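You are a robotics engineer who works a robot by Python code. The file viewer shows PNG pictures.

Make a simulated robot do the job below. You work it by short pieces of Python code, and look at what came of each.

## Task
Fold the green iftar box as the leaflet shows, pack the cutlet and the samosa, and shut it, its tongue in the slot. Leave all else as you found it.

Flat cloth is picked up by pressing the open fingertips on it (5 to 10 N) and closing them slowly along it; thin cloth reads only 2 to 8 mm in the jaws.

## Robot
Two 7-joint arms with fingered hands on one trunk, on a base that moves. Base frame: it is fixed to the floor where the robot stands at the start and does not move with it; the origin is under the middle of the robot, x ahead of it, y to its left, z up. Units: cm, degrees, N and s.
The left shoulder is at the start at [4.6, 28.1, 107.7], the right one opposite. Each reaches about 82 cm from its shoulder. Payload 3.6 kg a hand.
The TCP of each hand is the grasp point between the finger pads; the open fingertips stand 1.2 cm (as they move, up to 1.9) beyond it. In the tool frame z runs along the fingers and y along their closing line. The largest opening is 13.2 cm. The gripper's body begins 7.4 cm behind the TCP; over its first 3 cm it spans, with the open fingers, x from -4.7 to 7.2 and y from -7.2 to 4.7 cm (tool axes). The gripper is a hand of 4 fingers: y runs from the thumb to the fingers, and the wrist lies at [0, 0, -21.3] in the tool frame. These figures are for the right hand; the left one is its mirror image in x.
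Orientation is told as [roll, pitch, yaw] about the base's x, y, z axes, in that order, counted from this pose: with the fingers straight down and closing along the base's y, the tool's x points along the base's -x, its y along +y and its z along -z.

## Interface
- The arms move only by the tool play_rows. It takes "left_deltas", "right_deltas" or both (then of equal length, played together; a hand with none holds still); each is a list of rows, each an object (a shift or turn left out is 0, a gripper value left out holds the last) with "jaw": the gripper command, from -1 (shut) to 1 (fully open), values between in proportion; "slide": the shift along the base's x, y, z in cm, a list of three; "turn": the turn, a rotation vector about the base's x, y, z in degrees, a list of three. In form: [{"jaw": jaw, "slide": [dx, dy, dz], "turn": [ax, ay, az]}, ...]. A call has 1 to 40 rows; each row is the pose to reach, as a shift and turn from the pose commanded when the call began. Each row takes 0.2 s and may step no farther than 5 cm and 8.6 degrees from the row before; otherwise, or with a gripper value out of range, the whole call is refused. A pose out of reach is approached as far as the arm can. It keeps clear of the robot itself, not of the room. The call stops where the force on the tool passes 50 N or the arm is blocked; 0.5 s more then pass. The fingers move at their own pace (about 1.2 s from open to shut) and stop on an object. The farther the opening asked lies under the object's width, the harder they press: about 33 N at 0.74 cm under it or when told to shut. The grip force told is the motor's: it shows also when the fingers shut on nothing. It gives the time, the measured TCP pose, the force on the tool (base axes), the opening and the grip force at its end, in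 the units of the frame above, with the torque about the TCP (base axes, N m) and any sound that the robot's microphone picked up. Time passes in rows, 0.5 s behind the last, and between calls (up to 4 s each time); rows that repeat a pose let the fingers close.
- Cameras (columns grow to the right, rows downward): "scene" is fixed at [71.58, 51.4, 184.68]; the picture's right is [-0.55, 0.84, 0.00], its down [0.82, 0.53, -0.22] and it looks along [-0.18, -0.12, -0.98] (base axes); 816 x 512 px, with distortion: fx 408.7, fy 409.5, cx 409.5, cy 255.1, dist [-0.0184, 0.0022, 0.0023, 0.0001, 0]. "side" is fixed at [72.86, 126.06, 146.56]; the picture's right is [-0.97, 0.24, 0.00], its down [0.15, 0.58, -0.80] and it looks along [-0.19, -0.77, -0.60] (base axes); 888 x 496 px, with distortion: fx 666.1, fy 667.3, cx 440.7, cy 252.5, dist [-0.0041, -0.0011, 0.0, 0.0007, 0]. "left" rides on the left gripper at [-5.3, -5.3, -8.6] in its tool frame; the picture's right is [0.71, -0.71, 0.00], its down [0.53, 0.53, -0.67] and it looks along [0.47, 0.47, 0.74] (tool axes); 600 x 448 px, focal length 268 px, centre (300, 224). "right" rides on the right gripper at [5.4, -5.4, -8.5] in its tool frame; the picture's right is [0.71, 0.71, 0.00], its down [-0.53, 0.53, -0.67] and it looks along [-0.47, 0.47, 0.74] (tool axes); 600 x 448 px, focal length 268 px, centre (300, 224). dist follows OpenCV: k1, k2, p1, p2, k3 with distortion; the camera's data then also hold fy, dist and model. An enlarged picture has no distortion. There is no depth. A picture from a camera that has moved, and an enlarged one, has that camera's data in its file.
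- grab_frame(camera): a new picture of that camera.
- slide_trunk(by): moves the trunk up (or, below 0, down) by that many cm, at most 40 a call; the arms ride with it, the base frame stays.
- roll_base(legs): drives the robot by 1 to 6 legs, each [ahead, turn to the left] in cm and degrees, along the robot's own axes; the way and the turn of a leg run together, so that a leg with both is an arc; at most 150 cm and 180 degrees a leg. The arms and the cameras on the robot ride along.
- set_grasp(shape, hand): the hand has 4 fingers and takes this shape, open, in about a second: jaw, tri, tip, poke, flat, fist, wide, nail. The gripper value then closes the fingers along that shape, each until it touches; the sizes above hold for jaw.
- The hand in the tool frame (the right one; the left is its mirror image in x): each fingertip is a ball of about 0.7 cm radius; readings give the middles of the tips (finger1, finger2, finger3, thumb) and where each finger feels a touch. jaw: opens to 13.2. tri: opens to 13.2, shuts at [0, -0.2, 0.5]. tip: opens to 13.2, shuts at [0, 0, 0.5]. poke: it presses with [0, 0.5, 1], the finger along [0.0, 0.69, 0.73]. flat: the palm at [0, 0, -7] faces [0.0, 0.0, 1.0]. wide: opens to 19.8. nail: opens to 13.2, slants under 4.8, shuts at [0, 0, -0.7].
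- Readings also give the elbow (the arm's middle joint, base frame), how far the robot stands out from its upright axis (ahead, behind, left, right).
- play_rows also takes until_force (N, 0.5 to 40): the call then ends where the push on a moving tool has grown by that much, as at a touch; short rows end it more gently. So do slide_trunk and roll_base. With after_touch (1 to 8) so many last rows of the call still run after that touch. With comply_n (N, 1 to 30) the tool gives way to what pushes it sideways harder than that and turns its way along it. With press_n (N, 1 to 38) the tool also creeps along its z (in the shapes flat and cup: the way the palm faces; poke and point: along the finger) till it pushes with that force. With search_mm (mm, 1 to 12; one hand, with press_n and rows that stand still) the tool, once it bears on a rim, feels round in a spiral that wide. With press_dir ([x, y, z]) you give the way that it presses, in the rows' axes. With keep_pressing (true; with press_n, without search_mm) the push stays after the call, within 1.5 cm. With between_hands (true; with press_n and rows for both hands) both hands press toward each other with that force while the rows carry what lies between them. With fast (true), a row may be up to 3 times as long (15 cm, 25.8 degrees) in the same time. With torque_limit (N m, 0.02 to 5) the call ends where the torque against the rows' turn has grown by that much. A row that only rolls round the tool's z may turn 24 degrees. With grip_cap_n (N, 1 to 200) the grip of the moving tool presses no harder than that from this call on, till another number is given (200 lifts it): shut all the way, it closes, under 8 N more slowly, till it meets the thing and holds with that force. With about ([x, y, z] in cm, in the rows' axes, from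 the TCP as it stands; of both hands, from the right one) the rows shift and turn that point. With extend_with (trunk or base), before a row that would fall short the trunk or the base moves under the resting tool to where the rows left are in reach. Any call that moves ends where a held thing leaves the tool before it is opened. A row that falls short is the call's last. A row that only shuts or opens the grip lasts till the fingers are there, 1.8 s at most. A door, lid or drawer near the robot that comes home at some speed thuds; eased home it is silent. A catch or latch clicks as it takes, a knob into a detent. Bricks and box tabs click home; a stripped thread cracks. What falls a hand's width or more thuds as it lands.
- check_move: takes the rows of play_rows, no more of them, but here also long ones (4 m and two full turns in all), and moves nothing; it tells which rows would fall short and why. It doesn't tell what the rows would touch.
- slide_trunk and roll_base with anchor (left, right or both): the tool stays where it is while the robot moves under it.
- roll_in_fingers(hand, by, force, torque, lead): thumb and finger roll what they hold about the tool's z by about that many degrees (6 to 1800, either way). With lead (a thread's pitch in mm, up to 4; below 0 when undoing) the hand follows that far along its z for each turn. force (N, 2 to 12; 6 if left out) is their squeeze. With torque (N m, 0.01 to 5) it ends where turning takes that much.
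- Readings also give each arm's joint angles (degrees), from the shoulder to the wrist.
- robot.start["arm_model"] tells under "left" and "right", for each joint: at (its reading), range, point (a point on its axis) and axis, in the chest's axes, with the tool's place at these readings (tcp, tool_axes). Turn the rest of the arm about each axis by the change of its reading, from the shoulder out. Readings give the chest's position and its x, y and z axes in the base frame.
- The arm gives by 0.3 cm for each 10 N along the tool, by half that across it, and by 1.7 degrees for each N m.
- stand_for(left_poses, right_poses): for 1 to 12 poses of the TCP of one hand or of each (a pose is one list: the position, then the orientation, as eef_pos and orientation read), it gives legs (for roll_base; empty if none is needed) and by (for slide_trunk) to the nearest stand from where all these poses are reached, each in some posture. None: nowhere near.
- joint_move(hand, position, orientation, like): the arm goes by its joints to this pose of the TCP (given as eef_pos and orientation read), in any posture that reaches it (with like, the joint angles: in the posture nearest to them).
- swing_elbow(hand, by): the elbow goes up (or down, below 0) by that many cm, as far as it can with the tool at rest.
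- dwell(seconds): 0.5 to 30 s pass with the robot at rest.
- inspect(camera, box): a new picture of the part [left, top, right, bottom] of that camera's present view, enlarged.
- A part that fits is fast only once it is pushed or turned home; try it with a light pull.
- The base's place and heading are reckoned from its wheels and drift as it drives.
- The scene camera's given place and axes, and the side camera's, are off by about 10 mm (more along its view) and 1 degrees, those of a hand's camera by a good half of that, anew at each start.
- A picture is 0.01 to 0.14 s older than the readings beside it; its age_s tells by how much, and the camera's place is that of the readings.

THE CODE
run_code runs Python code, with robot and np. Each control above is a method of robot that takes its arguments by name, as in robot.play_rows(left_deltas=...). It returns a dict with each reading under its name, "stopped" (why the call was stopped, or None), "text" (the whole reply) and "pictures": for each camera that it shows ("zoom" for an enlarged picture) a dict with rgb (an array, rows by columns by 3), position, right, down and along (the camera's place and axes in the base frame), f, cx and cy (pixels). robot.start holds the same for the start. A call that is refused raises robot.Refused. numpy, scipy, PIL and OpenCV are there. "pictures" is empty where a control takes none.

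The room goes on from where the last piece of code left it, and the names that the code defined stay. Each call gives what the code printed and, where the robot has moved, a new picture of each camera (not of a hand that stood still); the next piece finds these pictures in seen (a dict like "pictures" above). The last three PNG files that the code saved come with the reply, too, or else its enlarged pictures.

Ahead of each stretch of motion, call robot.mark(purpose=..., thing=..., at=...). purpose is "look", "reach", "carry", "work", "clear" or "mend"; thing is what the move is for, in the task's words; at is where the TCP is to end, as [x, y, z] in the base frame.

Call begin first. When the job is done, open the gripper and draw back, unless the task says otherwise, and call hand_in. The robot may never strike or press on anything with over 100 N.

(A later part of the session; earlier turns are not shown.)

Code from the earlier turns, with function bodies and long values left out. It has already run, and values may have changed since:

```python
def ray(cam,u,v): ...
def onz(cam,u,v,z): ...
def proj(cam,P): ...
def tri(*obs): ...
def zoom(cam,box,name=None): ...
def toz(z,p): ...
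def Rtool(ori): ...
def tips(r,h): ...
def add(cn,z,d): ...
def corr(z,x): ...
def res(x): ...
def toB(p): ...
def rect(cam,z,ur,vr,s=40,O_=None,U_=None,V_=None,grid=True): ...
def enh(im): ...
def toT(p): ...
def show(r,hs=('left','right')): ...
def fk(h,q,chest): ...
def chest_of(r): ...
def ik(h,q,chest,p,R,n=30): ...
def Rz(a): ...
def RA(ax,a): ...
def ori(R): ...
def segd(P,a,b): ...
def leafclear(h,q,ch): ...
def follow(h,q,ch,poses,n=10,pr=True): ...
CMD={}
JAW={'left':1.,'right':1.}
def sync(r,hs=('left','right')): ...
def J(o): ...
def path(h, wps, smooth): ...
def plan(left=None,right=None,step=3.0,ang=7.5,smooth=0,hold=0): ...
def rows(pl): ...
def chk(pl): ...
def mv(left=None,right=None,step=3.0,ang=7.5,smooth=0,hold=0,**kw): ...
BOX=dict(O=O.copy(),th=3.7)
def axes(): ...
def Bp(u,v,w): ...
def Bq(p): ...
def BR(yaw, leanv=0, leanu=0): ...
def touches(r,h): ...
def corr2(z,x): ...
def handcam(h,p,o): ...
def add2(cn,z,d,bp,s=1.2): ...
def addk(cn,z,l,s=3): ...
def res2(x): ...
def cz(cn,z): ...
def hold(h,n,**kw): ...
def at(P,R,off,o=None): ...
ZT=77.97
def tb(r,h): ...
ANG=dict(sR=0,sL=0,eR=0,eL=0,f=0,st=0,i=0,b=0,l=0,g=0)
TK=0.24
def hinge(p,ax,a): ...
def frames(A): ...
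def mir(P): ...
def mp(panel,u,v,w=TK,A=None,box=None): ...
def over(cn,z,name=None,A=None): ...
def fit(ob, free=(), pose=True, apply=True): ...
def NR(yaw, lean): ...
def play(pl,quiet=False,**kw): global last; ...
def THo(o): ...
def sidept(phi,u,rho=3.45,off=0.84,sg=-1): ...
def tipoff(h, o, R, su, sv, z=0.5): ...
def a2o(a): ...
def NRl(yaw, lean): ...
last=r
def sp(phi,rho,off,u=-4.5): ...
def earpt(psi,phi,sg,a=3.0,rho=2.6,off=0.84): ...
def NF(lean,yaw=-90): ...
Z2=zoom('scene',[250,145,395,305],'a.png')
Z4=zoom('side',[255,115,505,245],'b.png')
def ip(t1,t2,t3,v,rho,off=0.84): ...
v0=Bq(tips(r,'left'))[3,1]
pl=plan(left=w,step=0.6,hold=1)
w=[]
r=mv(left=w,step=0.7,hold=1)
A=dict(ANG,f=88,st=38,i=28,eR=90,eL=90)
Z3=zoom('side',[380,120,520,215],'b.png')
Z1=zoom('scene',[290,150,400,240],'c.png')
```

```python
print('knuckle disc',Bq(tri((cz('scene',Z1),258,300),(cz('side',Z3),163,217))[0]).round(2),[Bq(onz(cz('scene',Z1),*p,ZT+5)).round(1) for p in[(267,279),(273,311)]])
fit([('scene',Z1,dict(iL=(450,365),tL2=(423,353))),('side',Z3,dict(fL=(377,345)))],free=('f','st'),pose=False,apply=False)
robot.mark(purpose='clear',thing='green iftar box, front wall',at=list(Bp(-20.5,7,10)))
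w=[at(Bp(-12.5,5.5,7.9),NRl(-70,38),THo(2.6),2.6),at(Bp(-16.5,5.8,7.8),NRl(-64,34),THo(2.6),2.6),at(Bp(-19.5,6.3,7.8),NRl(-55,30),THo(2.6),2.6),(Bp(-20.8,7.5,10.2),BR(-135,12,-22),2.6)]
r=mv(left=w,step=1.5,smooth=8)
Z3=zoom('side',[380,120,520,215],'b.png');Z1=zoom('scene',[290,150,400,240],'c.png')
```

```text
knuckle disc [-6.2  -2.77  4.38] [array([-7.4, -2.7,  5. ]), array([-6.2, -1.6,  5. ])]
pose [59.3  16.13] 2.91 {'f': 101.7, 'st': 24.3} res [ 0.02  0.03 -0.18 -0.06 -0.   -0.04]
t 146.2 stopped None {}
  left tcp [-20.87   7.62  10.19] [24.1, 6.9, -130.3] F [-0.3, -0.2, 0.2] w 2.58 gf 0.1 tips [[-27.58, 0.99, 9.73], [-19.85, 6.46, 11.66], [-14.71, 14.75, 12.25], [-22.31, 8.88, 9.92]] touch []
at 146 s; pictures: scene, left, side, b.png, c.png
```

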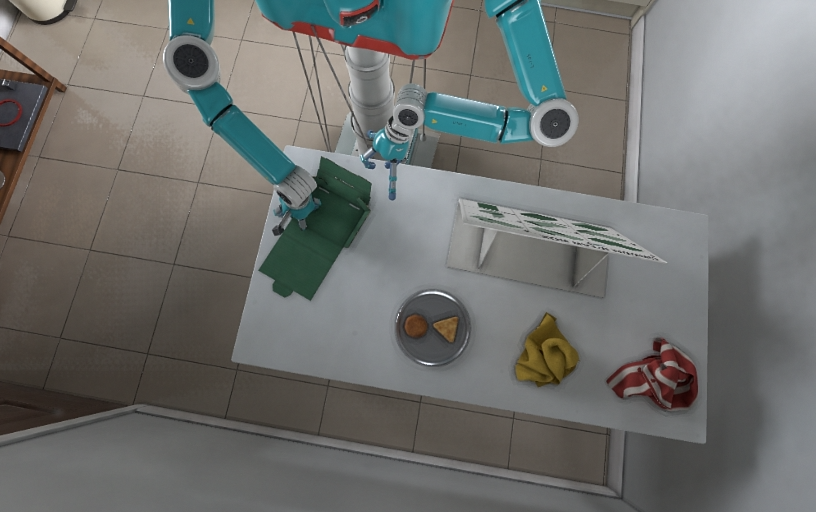

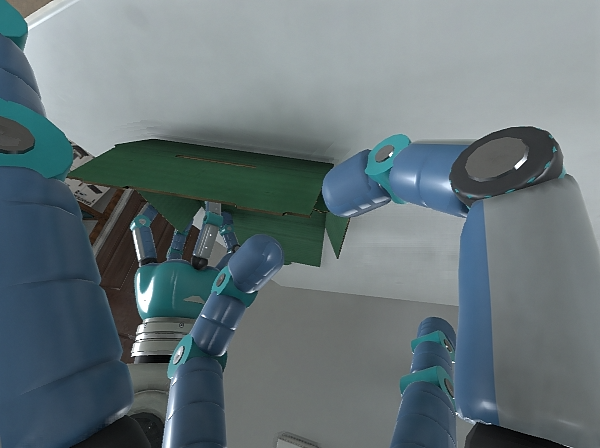

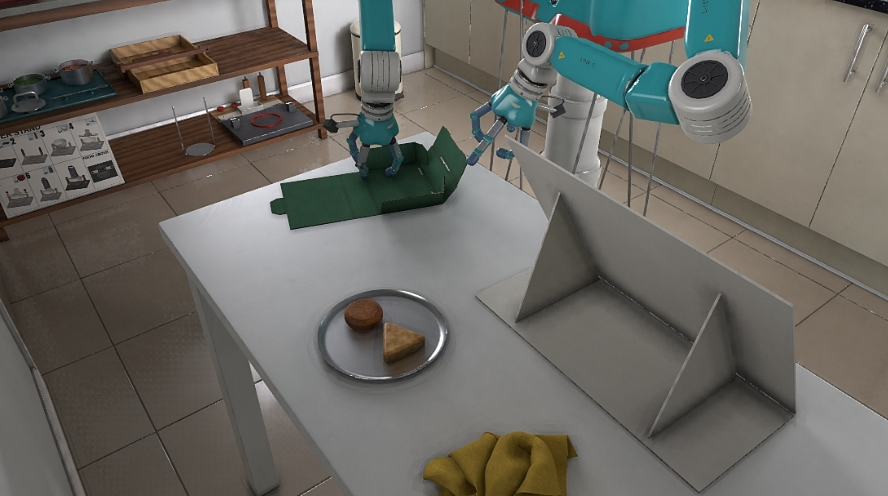

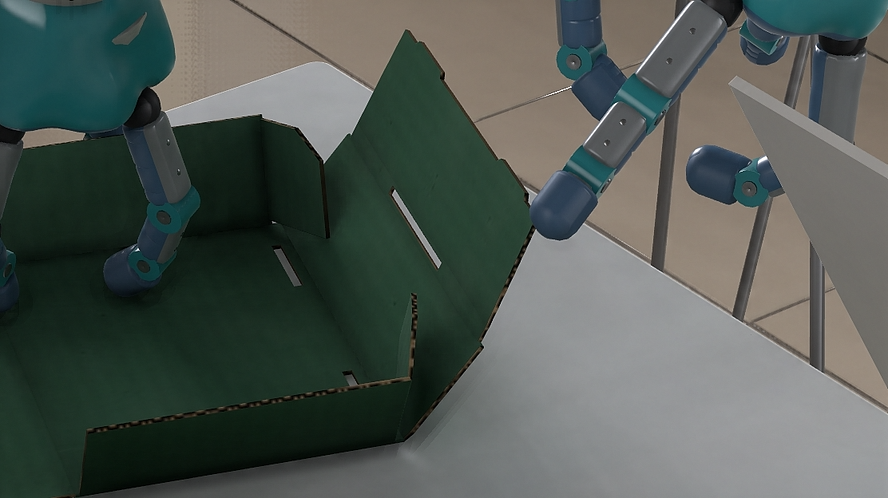

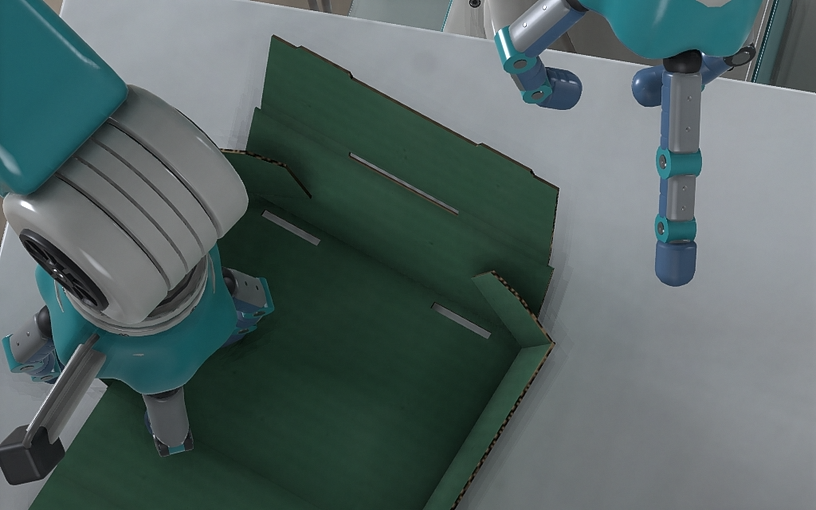

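```python
ANG.update(f=48,st=12,i=3,eR=70,eL=70)
fit([('scene',Z1,dict(iL=(558,188),iR=(273,36),fL=(554,267),fR=(255,108),ts1=(350,153),slL1=(434,304),slR1=(264,210),sLf=(553,343),eLb=(474,276))),('side',Z3,dict(iR=(407,30),fR=(352,134),fL=(483,347),sRf=(261,115),sLf=(410,378),eLb=(414,294),eRc=(327,238)))],free=('f','st','i','eL','eR','sR','sL'))
U,V=axes()
robot.mark(purpose='mend',thing='green iftar box, hold floor down and right wall upright',at=list(Bp(-1.3,-7.2,2)))
sync(last,('right',));p,R=CMD['right'];RH=BR(135,13,-4)
r=mv(right=[(p+[0,0,1.35],R)],step=0.5)
o3=4.5;FO=tipoff('right',o3,RH,-1,-1)
r=mv(right=[at(Bp(-3.4,-9.2,2.35),RH,FO,o3)],step=0.5,hold=1)
sync(r,('right',));p,R=CMD['right']
r=play({'right':[(p-[0,0,d],R,JAW['right']) for d in(0.25,0.5,0.7,0.9,1.0,1.0,1.0)]},press_n=16,press_dir=[0,0,-1],keep_pressing=True)
robot.mark(purpose='reach',thing='green iftar box, inner wall',at=list(Bp(-19,8.5,6)))
r=robot.set_grasp(shape='jaw',hand='left');last=r;JAW['left']=1.;sync(r,('left',))
Z2=zoom('scene',[250,145,395,305],'a.png');Z4=zoom('side',[255,115,505,245],'b.png');ZR=zoom('right',[0,0,600,448],'c.png')
```

```text
pose [59.28 16.1 ] 3.05 {'f': 47.8, 'st': 20.7, 'i': -5.9, 'eL': 72.6, 'eR': 71.6, 'sR': 74.7, 'sL': 60.5} res [-0.01  0.05 -0.03  0.01 -0.05  0.06  0.02  0.02 -0.04 -0.04 -0.01 -0.12
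  0.02 -0.04 -0.03 -0.06  0.76 -0.03  0.04  0.11 -0.11  0.11  0.02  0.06
  0.02 -0.01  0.04 -0.02 -0.19  0.   -0.   -0.  ]
t 147.3 stopped None {}
  right tcp [-2.61 -7.15  2.8 ] [7.9, 11.5, 141.1] F [0.7, -0.1, 0.0] w 5.82 gf 0.0 tips [[-0.12, -9.48, 3.0], [-4.83, -9.67, 2.66], [-6.02, -4.23, 1.18], [-0.37, -4.95, 1.87]] touch []
t 148.4 stopped None {}
  right tcp [-1.37 -7.2   2.51] [6.5, 11.9, 138.6] F [0.5, 0.1, 0.8] w 4.34 gf 0.0 tips [[0.59, -9.29, 2.61], [-3.33, -9.24, 2.38], [-3.35, -5.37, 1.47], [0.7, -5.41, 1.76]] touch []
t 150.3 stopped None {'left_mean force': [0.05, 0.08, -0.08], 'right_mean force': [-1.98, -0.58, 17.95]}
  right tcp [-1.33 -6.93  1.86] [5.9, 11.5, 138.5] F [-2.0, -0.9, 17.6] w 4.44 gf 0.1 tips [[0.74, -9.0, 1.92], [-3.36, -9.09, 1.69], [-3.1, -5.27, 0.93], [0.76, -4.94, 1.1]] touch [None, None, [-2.61, -5.24, 0.26], [0.7, -4.63, 0.16]]
at 151 s; pictures: scene, right, left, side, a.png, b.png, c.png
```

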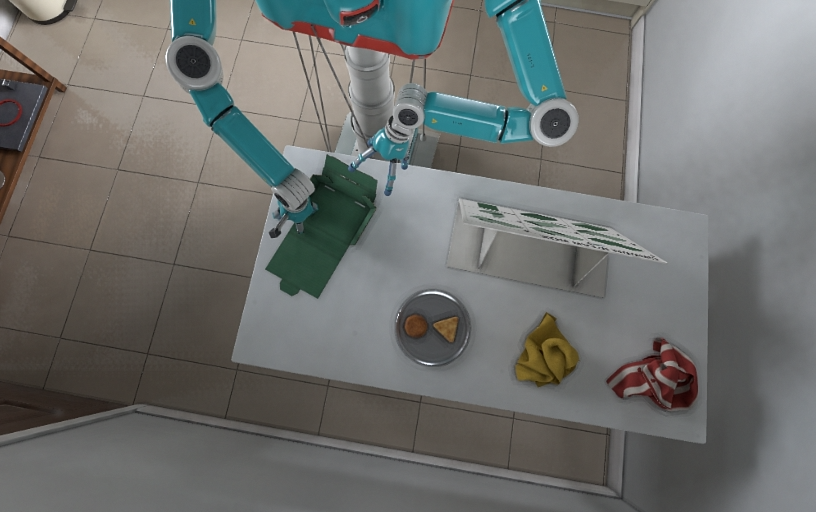

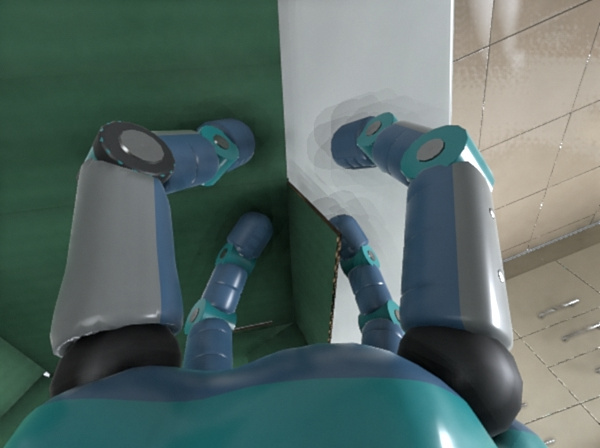

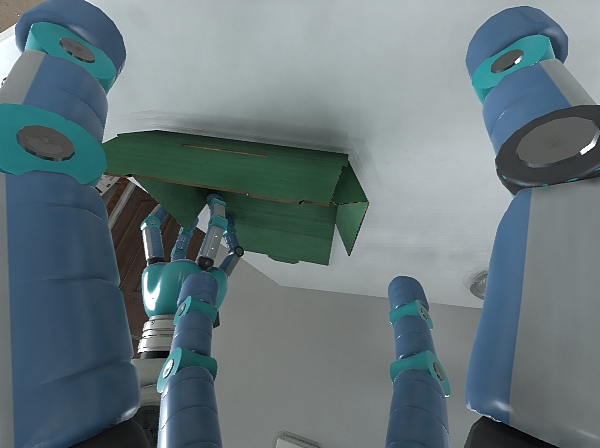

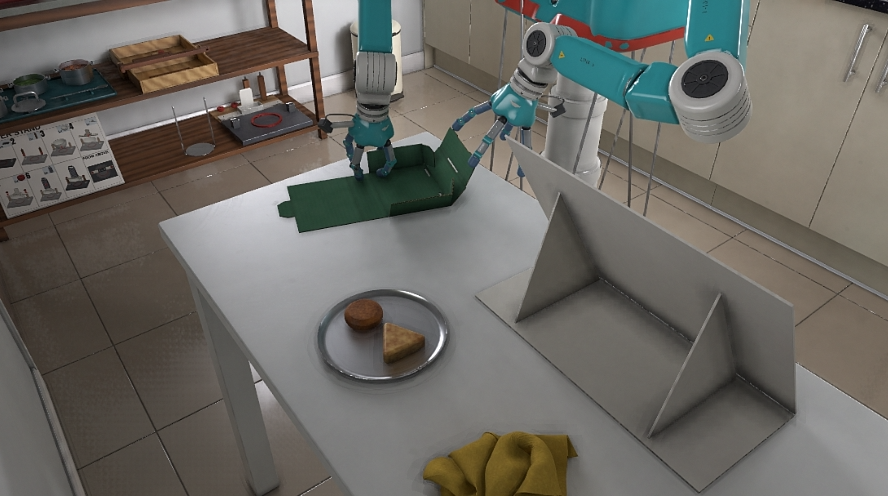

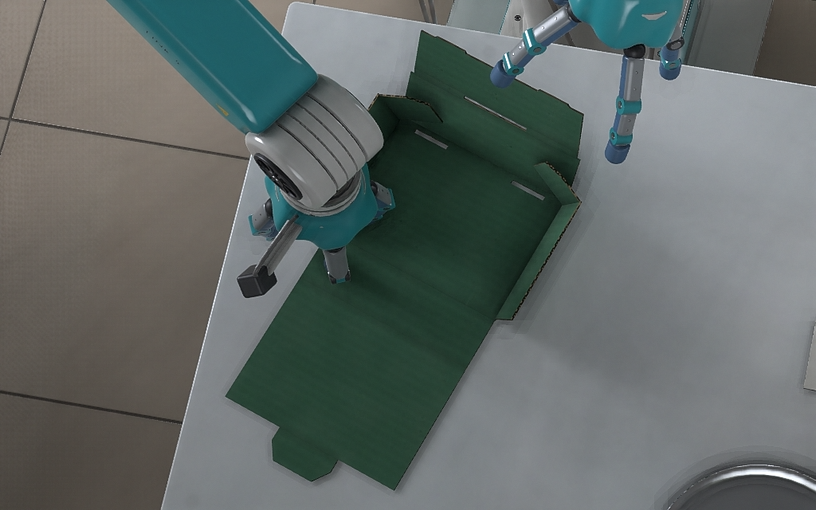

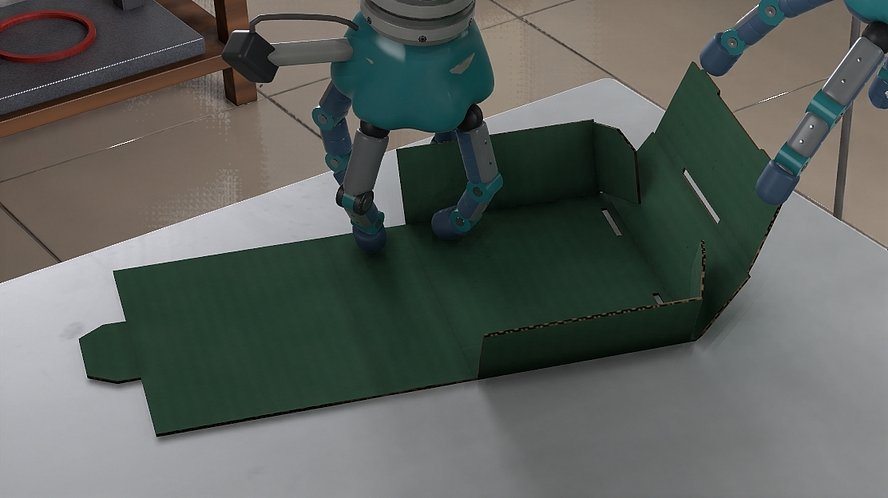

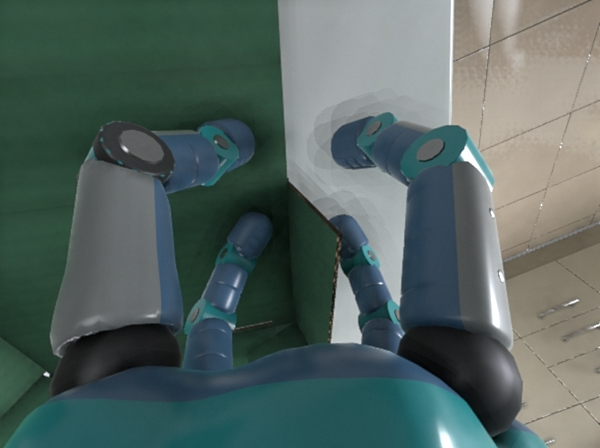

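```python
ANG.update(st=13,i=2)
fit([('scene',Z2,dict(iL=(583,114),iR=(421,31),fL=(580,160),lR=(225,396),lL=(394,490),slL1=(513,180),slR1=(416,129),ts1=(465,96),sLf=(580,202),sLb=(512,320),sRf=(377,95))),
 ('side',Z4,dict(lR=(113,270),lL=(156,433),iR=(695,62),fL=(749,276),sRf=(593,121),sRb=(397,150),sLb=(483,335),sLf=(701,298),bRb=(405,225))),('right',ZR,dict(bRb=(288,178),sRb=(338,236)))],free=('sR','sL','f','st'))
U,V=axes();r=last
for h in('left','right'): print(h,Bq(tips(r,h)).round(2).tolist(),tb(r,h),r[h+'_wrist_force'],r[h+'_fingertips'])
```

```text
pose [58.   17.16] 3.66 {'sR': 72.3, 'sL': 60.1, 'f': 48.4, 'st': 12.1} res [ 0.01  0.06  0.03 -0.04 -0.05  0.04  0.    0.   -0.04  0.01 -0.07 -0.01
  0.01 -0.   -0.05 -0.03  0.03 -0.03 -0.1  -0.03  0.04 -0.16 -0.01  0.05
 -0.    0.07 -0.04  0.08 -0.    0.07 -0.03 -0.13 -0.04 -0.06  0.03  0.06
  0.05  0.01 -0.03 -0.08 -0.13  0.18 -0.1  -0.06]
left [[-24.38, 1.25, 9.05], [-14.81, 1.75, 12.68], [-14.19, 11.81, 10.82], [-23.78, 11.32, 6.92]] [] [-0.2, 0.3, -0.9] [[-7.39, 0.0, 0.48], [-0.01, 7.11, 0.64], [7.39, 0.02, 0.49], [-0.02, -7.22, 0.56]]
right [[1.94, -10.22, 2.02], [-2.16, -10.27, 1.77], [-1.89, -6.43, 0.95], [2.14, -6.14, 1.12]] [None, None, [-1.35, -6.43, 0.26], [2.19, -5.85, 0.28]] [0.0, -1.1, 19.5] [[2.88, -0.03, 0.52], [0.03, 2.93, 0.48], [-2.62, 0.02, 0.49], [0.0, -3.06, 0.55]]
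at 151 s; pictures: none, as the robot has not moved
```

```python
robot.mark(purpose='work',thing='green iftar box, hold floor down and right wall upright',at=list(CMD['right'][0]))
p,R=CMD['right']
r=play({'right':[(p,R,J(o)) for o in(3.9,3.3,2.8,2.8,2.8,2.8)]},press_n=16,press_dir=[0,0,-1],keep_pressing=True);print(r['right_fingertips'])
Z2=zoom('scene',[250,145,395,305],'a.png');Z4=zoom('side',[255,115,505,245],'b.png');ZR=zoom('right',[0,0,600,448],'c.png')
```

```text
t 152.3 stopped stopped in row 1 (right hand): the held thing left the tool; the commanded pose is now the measured one {}
  right tcp [-0.04 -8.37  1.69] [6.1, 11.8, 138.5] F [0.5, -4.2, 14.1] w 3.9 gf 0.0 tips [[2.01, -10.55, 1.7], [-2.19, -10.61, 1.28], [-1.53, -6.86, 0.95], [1.8, -6.8, 0.85]] touch [None, None, [-1.14, -6.94, 0.12], [1.62, -6.61, 0.21]]
[[2.93, 0.02, 0.61], [-0.01, 3.04, 0.74], [-2.23, -0.04, 0.29], [0.01, -2.49, 0.6]]
at 152 s; pictures: scene, right, side, a.png, b.png, c.png
```

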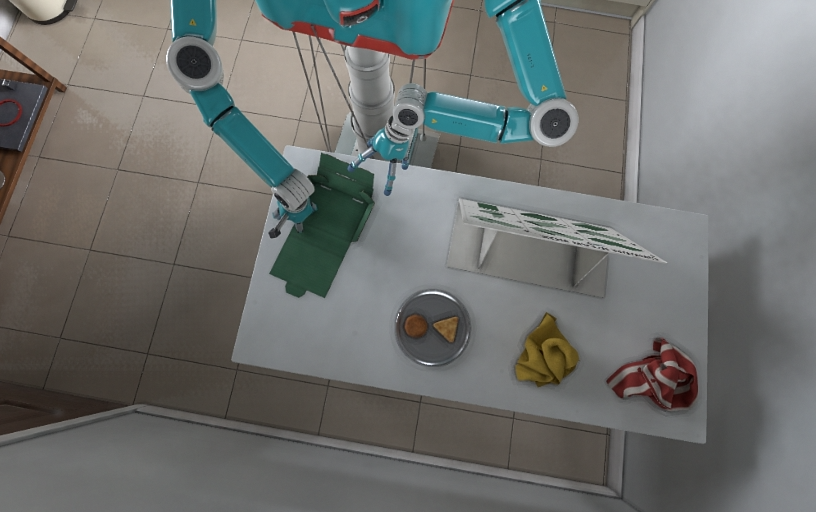

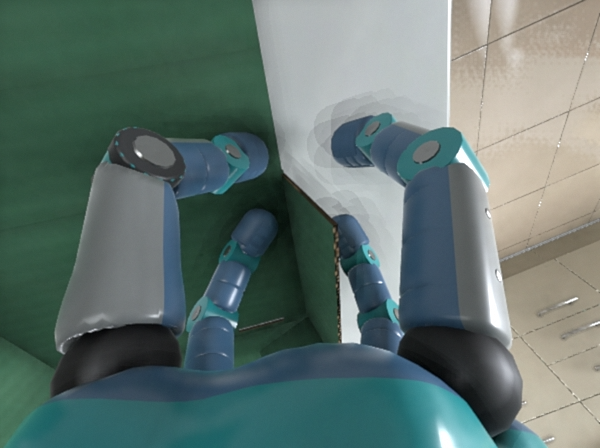

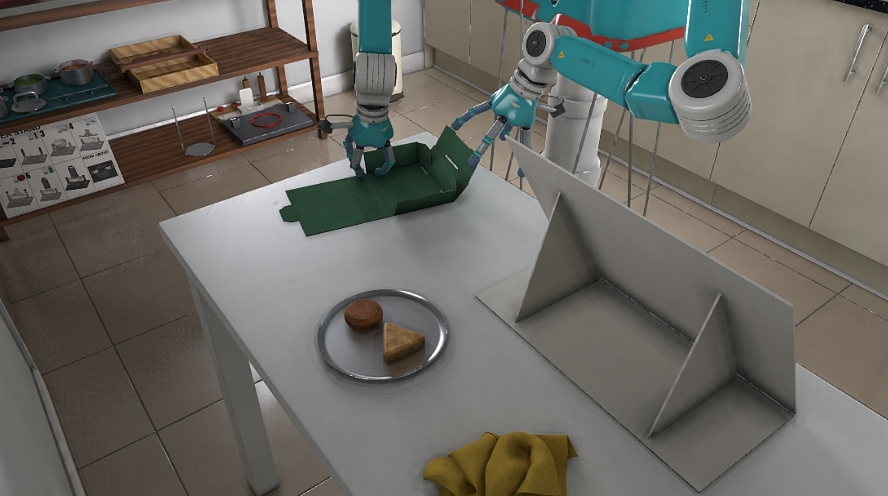

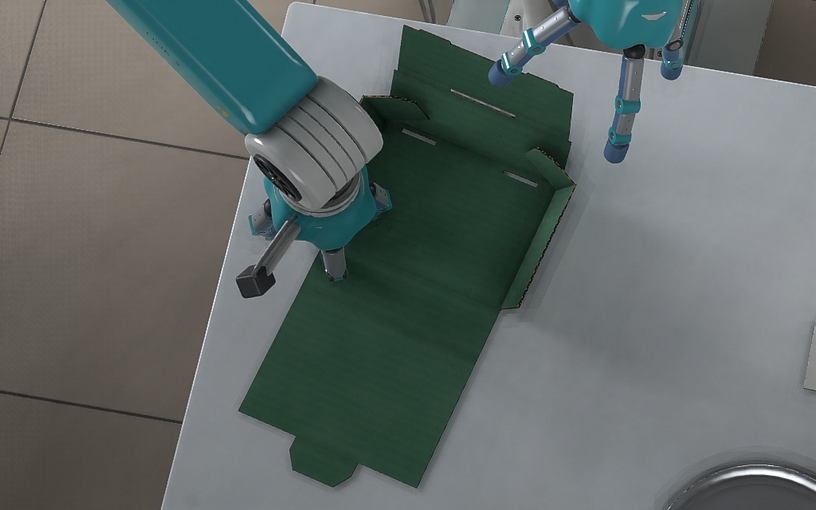

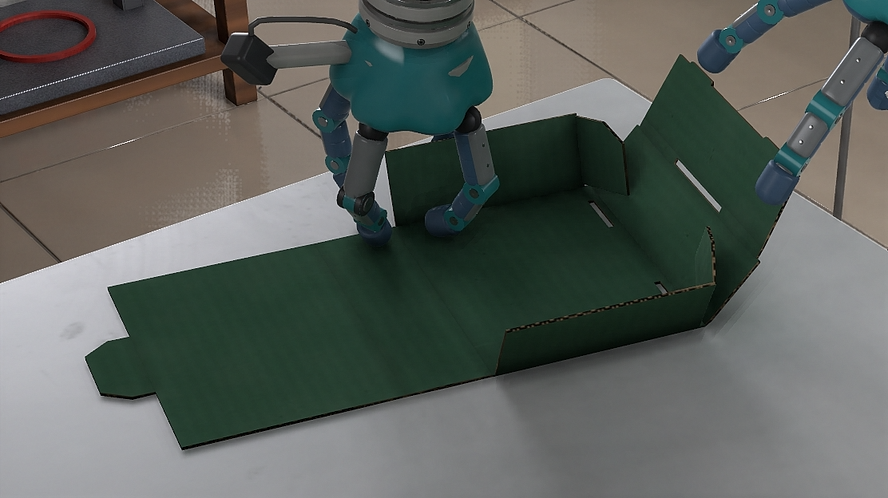

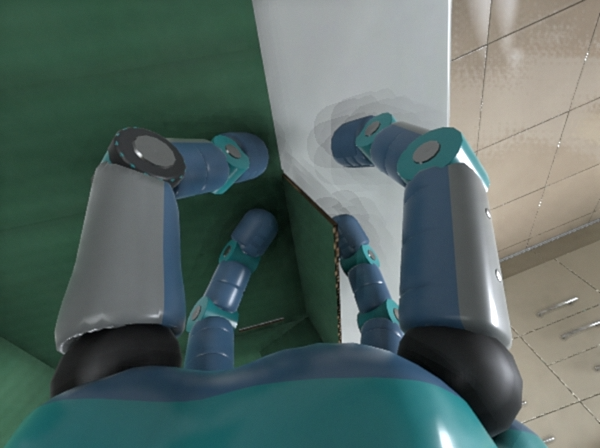

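```python
BOX.update(O=np.array([57.9,16.6,0]),th=9.5);U,V=axes()
robot.mark(purpose='mend',thing='green iftar box, right side wall',at=list(Bp(-2.6,-8.05,3.3)))
sync(last,('right',));p,R=CMD['right'];JAW['right']=J(3.9)
r=mv(right=[(p+[0,0,1.7],RA(U,4)@R,5.0)],step=0.7,hold=1)
Z2=zoom('scene',[250,145,395,305],'a.png');Z4=zoom('side',[255,115,505,245],'b.png');ZR=zoom('right',[0,0,600,448],'c.png')
```

```text
t 153.6 stopped None {}
  right tcp [-0.78 -7.71  2.88] [3.8, 8.6, 138.0] F [0.4, -0.9, 0.4] w 4.97 gf 0.1 tips [[1.2, -10.25, 2.87], [-3.33, -9.73, 2.56], [-2.8, -5.26, 1.84], [1.73, -5.8, 2.05]] touch []
at 154 s; pictures: scene, right, side, a.png, b.png, c.png
```

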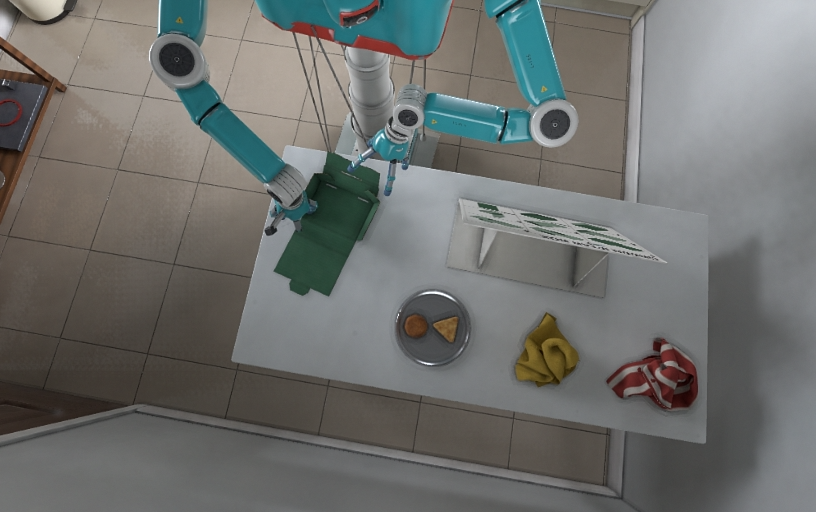

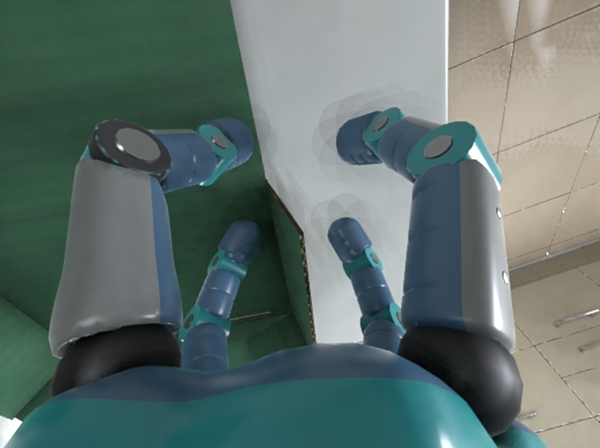

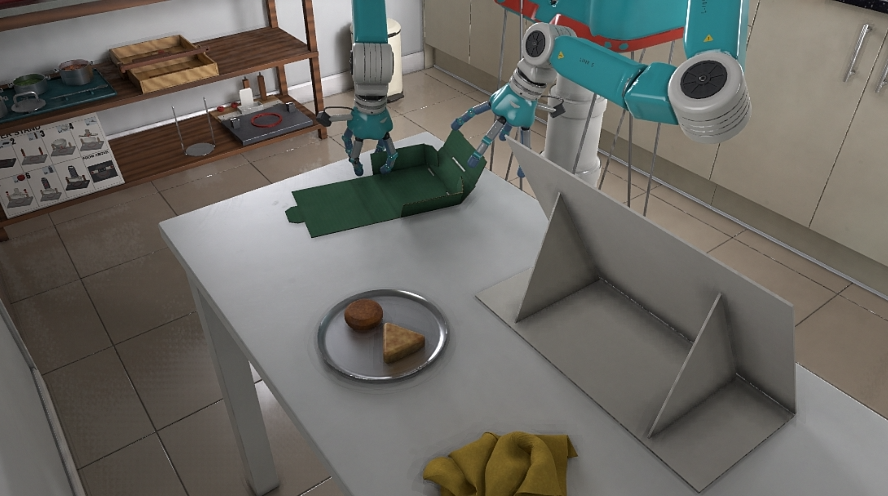

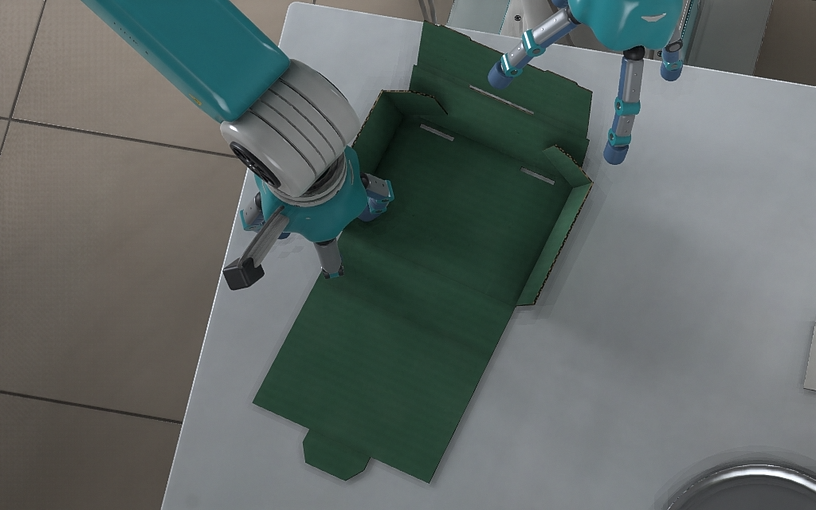

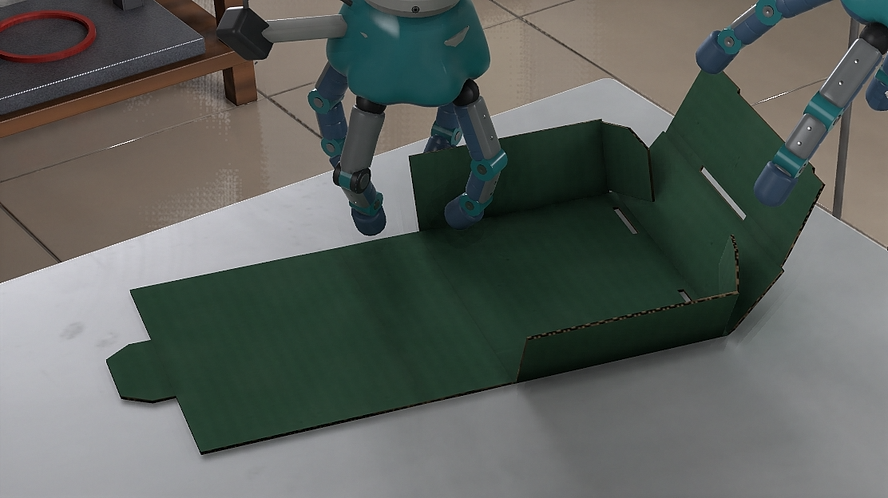

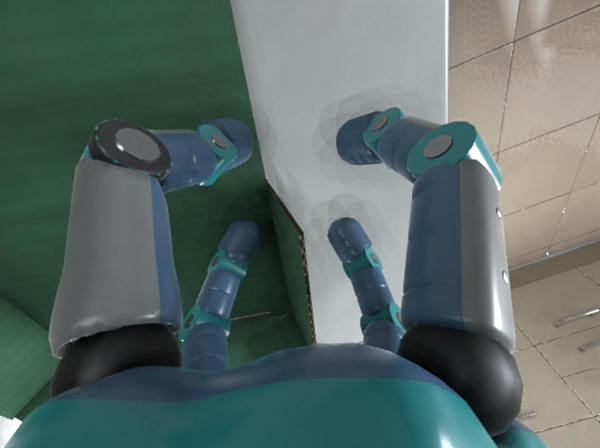

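```python
fit([('scene',Z2,dict(iL=(592,91),iR=(425,21),fL=(588,140),lR=(252,403),lL=(430,484),slL1=(522,168),slR1=(421,123),ts1=(471,85),sLf=(592,181),sLb=(534,305),sRf=(383,90))),
 ('side',Z4,dict(lR=(130,290),lL=(201,452),fL=(783,270),iL=(824,185),sRf=(600,120),sRb=(409,156),sLb=(527,338),sLf=(737,292),bRb=(419,230))),('right',ZR,dict(bRb=(267,180),sRb=(300,234)))],free=('sR','sL','f','st'))
U,V=axes();print(Bq(tips(last,'right')).round(2).tolist(),Bq(tips(last,'left')).round(2).tolist())
RP=BR(135,4,0);PC=np.array([0,0,0.5])
robot.mark(purpose='reach',thing='green iftar box, right side wall',at=list(Bp(-2.7,-8.4,3.3)))
r=mv(right=[at(Bp(-2.7,-8.5,2.9),RP,PC,3.5)],step=0.8)
p,R=CMD['right']
r=play({'right':[(p,R,-1.)]*2},grip_cap_n=20);print(r['right_fingertips'])
robot.mark(purpose='work',thing='green iftar box, hold it down by the right wall',at=list(p))
r=hold('right',10)
Z2=zoom('scene',[250,145,395,305],'a.png');Z4=zoom('side',[255,115,505,245],'b.png');ZR=zoom('right',[0,0,600,448],'c.png')
```

```text
pose [56.75 18.06] 8.16 {'sR': 73.0, 'sL': 60.6, 'f': 45.8, 'st': 11.0} res [ 0.    0.09 -0.06 -0.03  0.07  0.06  0.04 -0.02 -0.09 -0.09 -0.07 -0.12
  0.01  0.02 -0.15 -0.03  0.02  0.09 -0.1  -0.08 -0.11 -0.02 -0.01  0.01
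  0.    0.03 -0.02  0.07  0.04  0.08  0.04 -0.08 -0.01  0.01  0.01  0.04
  0.07 -0.01 -0.05  0.04 -0.19  0.16 -0.17 -0.03]
[[2.38, -11.83, 2.87], [-2.16, -11.42, 2.56], [-1.74, -6.94, 1.84], [2.8, -7.37, 2.05]] [[-22.93, 2.18, 8.78], [-13.38, 1.75, 12.78], [-12.28, 11.74, 10.69], [-21.63, 12.17, 6.74]]
t 155.0 stopped None {}
  right tcp [-2.73 -8.38  3.48] [2.6, 2.7, 143.3] F [0.9, -1.2, -0.3] w 3.47 gf 0.1 tips [[-1.11, -10.12, 3.04], [-4.42, -10.12, 3.09], [-4.43, -6.71, 2.85], [-1.01, -6.68, 2.88]] touch []
t 156.9 stopped None {'left_mean force': [0.1, -0.04, 0.1], 'right_mean force': [0.1, 0.15, 0.21]}
  right tcp [-2.75 -8.36  3.46] [2.6, 2.7, 143.3] F [-0.3, 0.6, 0.1] w 0.24 gf 19.7 tips [[-2.32, -8.85, 2.91], [-3.2, -8.89, 3.11], [-3.29, -7.95, 2.84], [-2.36, -7.97, 2.97]] touch [[-2.3, -8.6, 2.89], [-3.18, -8.55, 3.07], [-3.21, -8.22, 2.72], [-2.45, -8.21, 2.96]]
[[0.62, 0.02, 0.58], [0.04, 0.68, 0.38], [-0.7, 0.07, 0.59], [-0.02, -0.57, 0.46]]
t 157.8 stopped None {'left_mean force': [0.18, -0.04, 0.07], 'right_mean force': [-0.62, -0.23, 8.14]}
  right tcp [-2.67 -8.35  3.19] [2.5, 2.5, 143.3] F [-0.9, 0.6, 11.0] w 0.27 gf 19.6 tips [[-2.22, -8.82, 2.77], [-3.12, -8.88, 2.84], [-3.13, -7.93, 2.74], [-2.25, -7.92, 2.77]] touch [[-2.29, -8.6, 2.68], [-3.01, -8.55, 2.68], [-3.12, -8.32, 2.5], [-2.3, -8.15, 2.64]]
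at 158 s; pictures: scene, right, side, a.png, b.png, c.png
```

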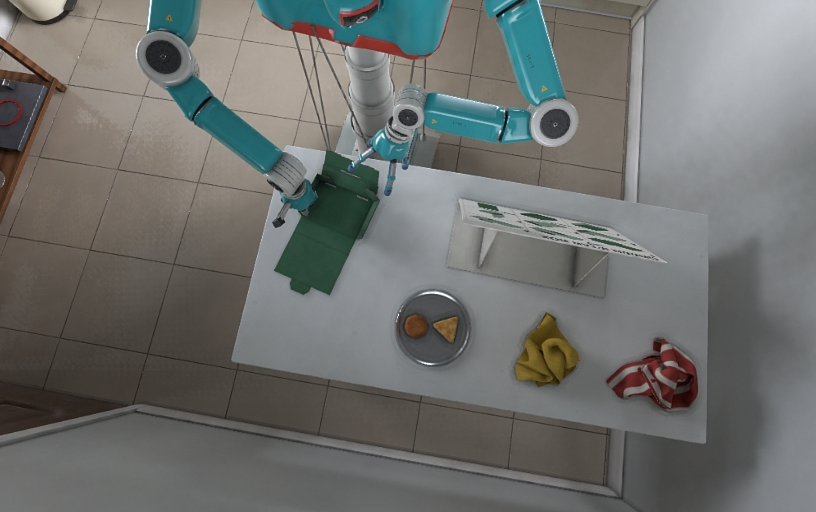

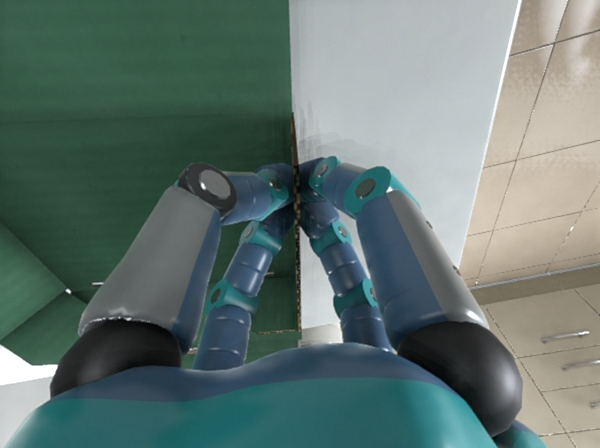

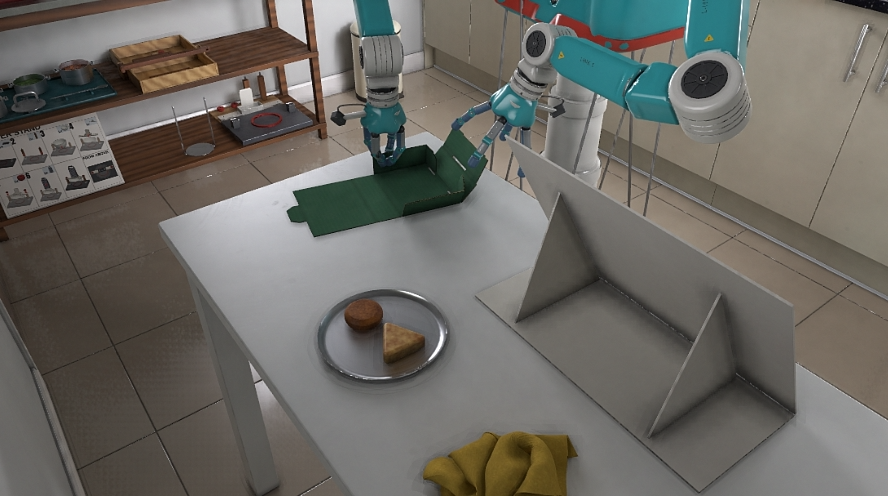

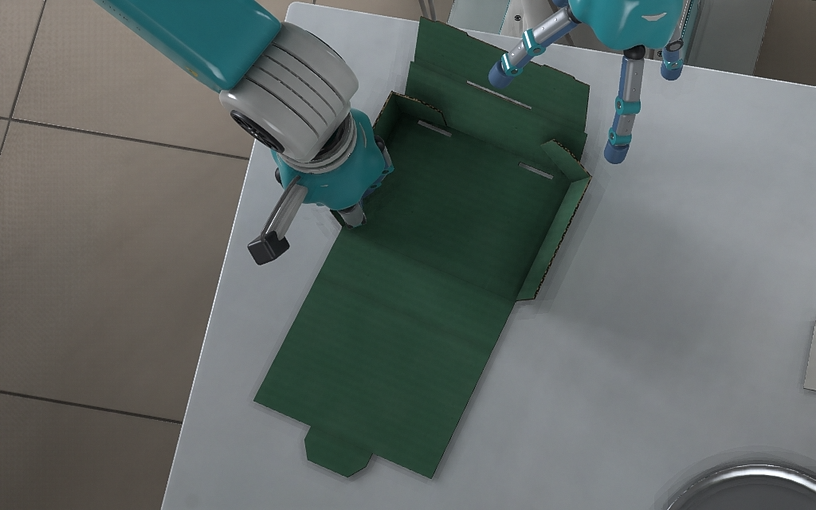

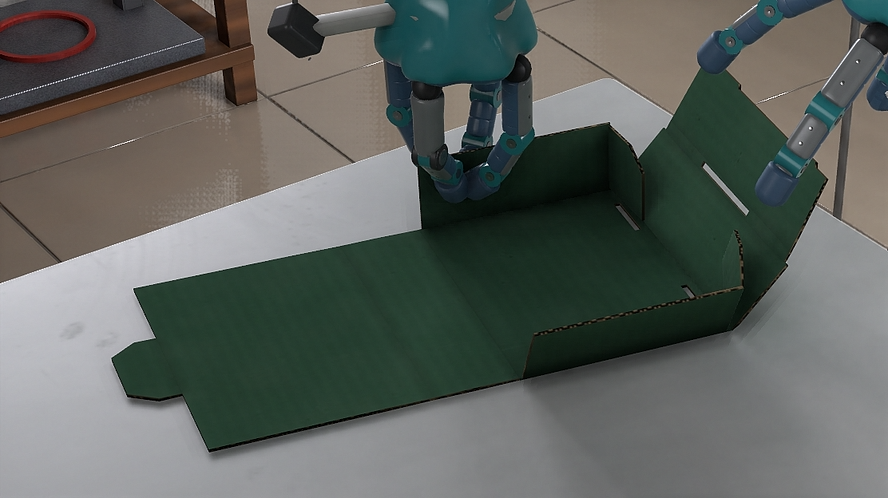

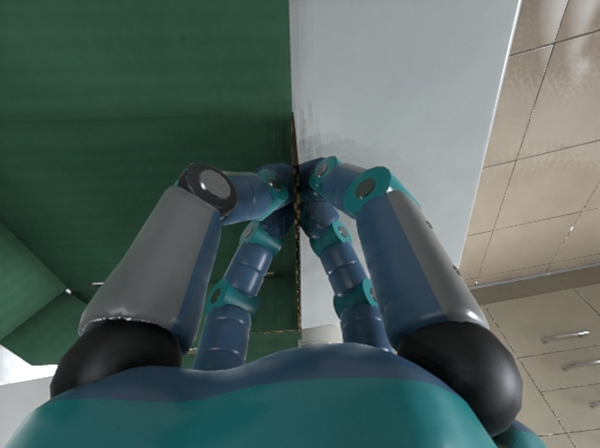

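```python
ANG['sR']=90
fit([('scene',Z2,dict(iL=(589,85),iR=(421,17),fL=(586,134),lR=(253,401),lL=(433,479),slL1=(520,163),slR1=(419,120),ts1=(468,80),sLf=(591,176),sLb=(535,299),sRf=(391,92))),
 ('side',Z4,dict(lR=(133,289),lL=(209,449),fL=(787,265),iL=(826,179),sRf=(609,123),sLb=(534,335),sLf=(742,287),bRb=(422,231)))],free=('sR','sL','f','st'))
U,V=axes()
def HR(lam,pitch): return RA(-V,pitch)@RA(-U,lam)@BR(-135,0,0)
def corner(RRp,a,lam,pitch):
    o=a2o(a);R=HR(lam,pitch);off=np.array([0,a*2**.5,0.5])
    p=np.array(RRp)-R@off;Rr=a*2**.5
    T=Bq(p+np.array([[-Rr,0,.5],[0,Rr,.5],[Rr,0,.5],[0,-Rr,.5]])@R.T)
    return (p,R,o),T
def solve_corner(t2,t3,rho,wFR,lam,vRL,t1=90,uFR=-12.72):
    P=Bq(ip(t1,t2,t3,0,rho));du=P[0]-uFR;dw=P[2]-wFR;a=np.hypot(du,dw)/2;pitch=np.degrees(np.arctan2(dw,du))
    return corner(Bp(P[0],vRL-2*a*np.cos(np.radians(lam)),P[2]),a,lam,pitch)+(round(a,2),round(pitch))
for args in[(48,37,3.3,3.5,24,11.4),(48,37,3.3,3.5,25,8.95),(60,50,3.2,3.0,16,8.95),(72,63,3.0,2.7,6,8.95),(82,76,2.7,2.4,0,8.95),(90,90,2.3,2.25,0,8.95)]:
    s=solve_corner(*args);print(args,s[2:],s[1].round(1).tolist())
for t1,t2,t3,rho in[(40,11,2,2.9),(55,18,8,2.9),(72,24,14,2.9),(88,30,20,3.0),(90,40,30,3.2)]:
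    P=Bq(ip(t1,t2,t3,6.3,rho));print(t1,corner(Bp(*P),2.7,20,30)[1].round(1).tolist())
```

```text
pose [56.48 17.85] 8.96 {'sR': 88.5, 'sL': 60.2, 'f': 45.7, 'st': 11.9} res [ 0.02  0.11 -0.04  0.01  0.06  0.07  0.1   0.   -0.1  -0.02 -0.05 -0.11
 -0.02 -0.02 -0.13  0.04  0.    0.01 -0.12 -0.03  0.05 -0.08  0.01  0.06
  0.02  0.12 -0.02  0.08  0.08  0.12  0.   -0.05  0.02  0.03  0.08  0.02
 -0.11 -0.13]
(48, 37, 3.3, 3.5, 24, 11.4) (np.float64(2.65), 30) [[-12.7, 6.6, 3.5], [-8.1, 6.6, 6.1], [-7.0, 11.4, 4.2], [-11.7, 11.4, 1.6]]
(48, 37, 3.3, 3.5, 25, 8.95) (np.float64(2.65), 30) [[-12.7, 4.1, 3.5], [-8.1, 4.1, 6.1], [-7.0, 8.9, 4.2], [-11.6, 8.9, 1.6]]
(60, 50, 3.2, 3.0, 16, 8.95) (np.float64(2.52), 18) [[-12.7, 4.1, 3.0], [-7.9, 4.1, 4.6], [-7.5, 8.9, 3.3], [-12.3, 8.9, 1.7]]
(72, 63, 3.0, 2.7, 6, 8.95) (np.float64(2.15), 7) [[-12.7, 4.7, 2.7], [-8.5, 4.7, 3.2], [-8.4, 9.0, 2.8], [-12.7, 9.0, 2.3]]
(82, 76, 2.7, 2.4, 0, 8.95) (np.float64(1.68), 1) [[-12.7, 5.6, 2.4], [-9.4, 5.6, 2.4], [-9.4, 9.0, 2.4], [-12.7, 9.0, 2.4]]
(90, 90, 2.3, 2.25, 0, 8.95) (np.float64(1.21), -1) [[-12.7, 6.5, 2.2], [-10.3, 6.5, 2.2], [-10.3, 8.9, 2.2], [-12.7, 8.9, 2.2]]
40 [[-22.7, 6.3, 2.6], [-18.1, 6.3, 5.3], [-17.1, 11.4, 3.7], [-21.8, 11.4, 1.0]]
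55 [[-20.5, 6.3, 4.4], [-15.8, 6.3, 7.1], [-14.9, 11.4, 5.5], [-19.6, 11.4, 2.8]]
72 [[-17.6, 6.3, 5.3], [-12.9, 6.3, 8.0], [-12.0, 11.4, 6.4], [-16.7, 11.4, 3.7]]
88 [[-14.7, 6.3, 5.1], [-10.0, 6.3, 7.8], [-9.1, 11.4, 6.2], [-13.8, 11.4, 3.5]]
90 [[-13.4, 6.3, 4.2], [-8.7, 6.3, 6.9], [-7.8, 11.4, 5.3], [-12.4, 11.4, 2.6]]
at 158 s; pictures: none, as the robot has not moved
```

```python
robot.mark(purpose='reach',thing='green iftar box, inner wall',at=list(corner(Bp(-18.9,6.3,5.5),2.7,14,26)[0][0]))
wa=[corner(Bp(-18.0,5.8,10.6),2.7,13,24)[0],corner(Bp(-20.0,6.2,8.6),2.7,14,25)[0],corner(Bp(-19.3,6.3,5.6),2.7,14,26)[0]]
pl=plan(left=wa,step=1.2,smooth=8,hold=1);chk(pl)
r=play(pl)
robot.mark(purpose='work',thing='green iftar box, front wall and inner wall',at=list(solve_corner(48,37,3.3,3.5,24,11.3)[0][0]))
wb=[corner(ip(t1,t2,t3,6.3,rho),2.7,lam,pt)[0] for t1,t2,t3,rho,lam,pt in[(45,12,2,2.9,15,27),(58,18,6,2.9,17,29),(73,25,12,2.9,19,30),(87,32,18,3.0,21,30),(90,42,28,3.2,22,30)]]+[solve_corner(46,35,3.3,3.6,24,11.3)[0]]
pl=plan(left=wb,step=0.9,hold=1);chk(pl)
r=play(pl);print(r['right_wrist_force'])
A=dict(ANG,f=90,st=46,i=35,eR=90,eL=90);Z3=zoom('side',[380,130,510,225],'b.png');Z1=zoom('scene',[295,155,405,245],'c.png');over('side',Z3,'a.png',A);
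```

```text
rows 9 every row is in reach
left fingertips at the last pose, as now bent (base frame): [[29.5, 17.6, 80.5], [38.7, 19.1, 85.0], [38.1, 29.1, 82.8], [29.1, 27.7, 78.2]]
left model q [ 26.  50. -76. 131.  13. -66.  34.] elb [ 11.  53. 105.] leaf [22.8 22.2 20.2] err 0.0
t 160.1 stopped None {}
  left tcp [-21.76   9.04   4.06] [27.9, 8.7, -127.1] F [-0.3, -0.3, 0.7] w 6.2 gf 0.0 tips [[-24.26, 6.29, 3.07], [-19.46, 6.32, 5.39], [-18.82, 11.53, 4.25], [-23.61, 11.52, 1.88]] touch []
rows 16 every row is in reach
left fingertips at the last pose, as now bent (base frame): [[42.9, 22.3, 81.6], [47.4, 23.0, 84.4], [47.8, 28.0, 82.6], [43.3, 27.3, 79.8]]
left model q [ 36.  50. -73. 113.  28. -41.  23.] elb [ 16.  53. 108.] leaf [23.2 15.2 15.8] err 0.0
t 163.8 stopped None {}
  left tcp [-10.03   9.2    4.54] [38.7, 7.5, -130.5] F [-2.9, 0.9, 3.4] w 6.19 gf 0.1 tips [[-12.62, 6.66, 3.66], [-8.06, 6.49, 6.65], [-7.05, 11.44, 4.69], [-11.4, 11.45, 1.82]] touch [None, [-7.36, 6.4, 5.96], None, None]
[0.5, 1.5, 8.8]
at 164 s; pictures: scene, left, side, b.png, c.png, a.png
```

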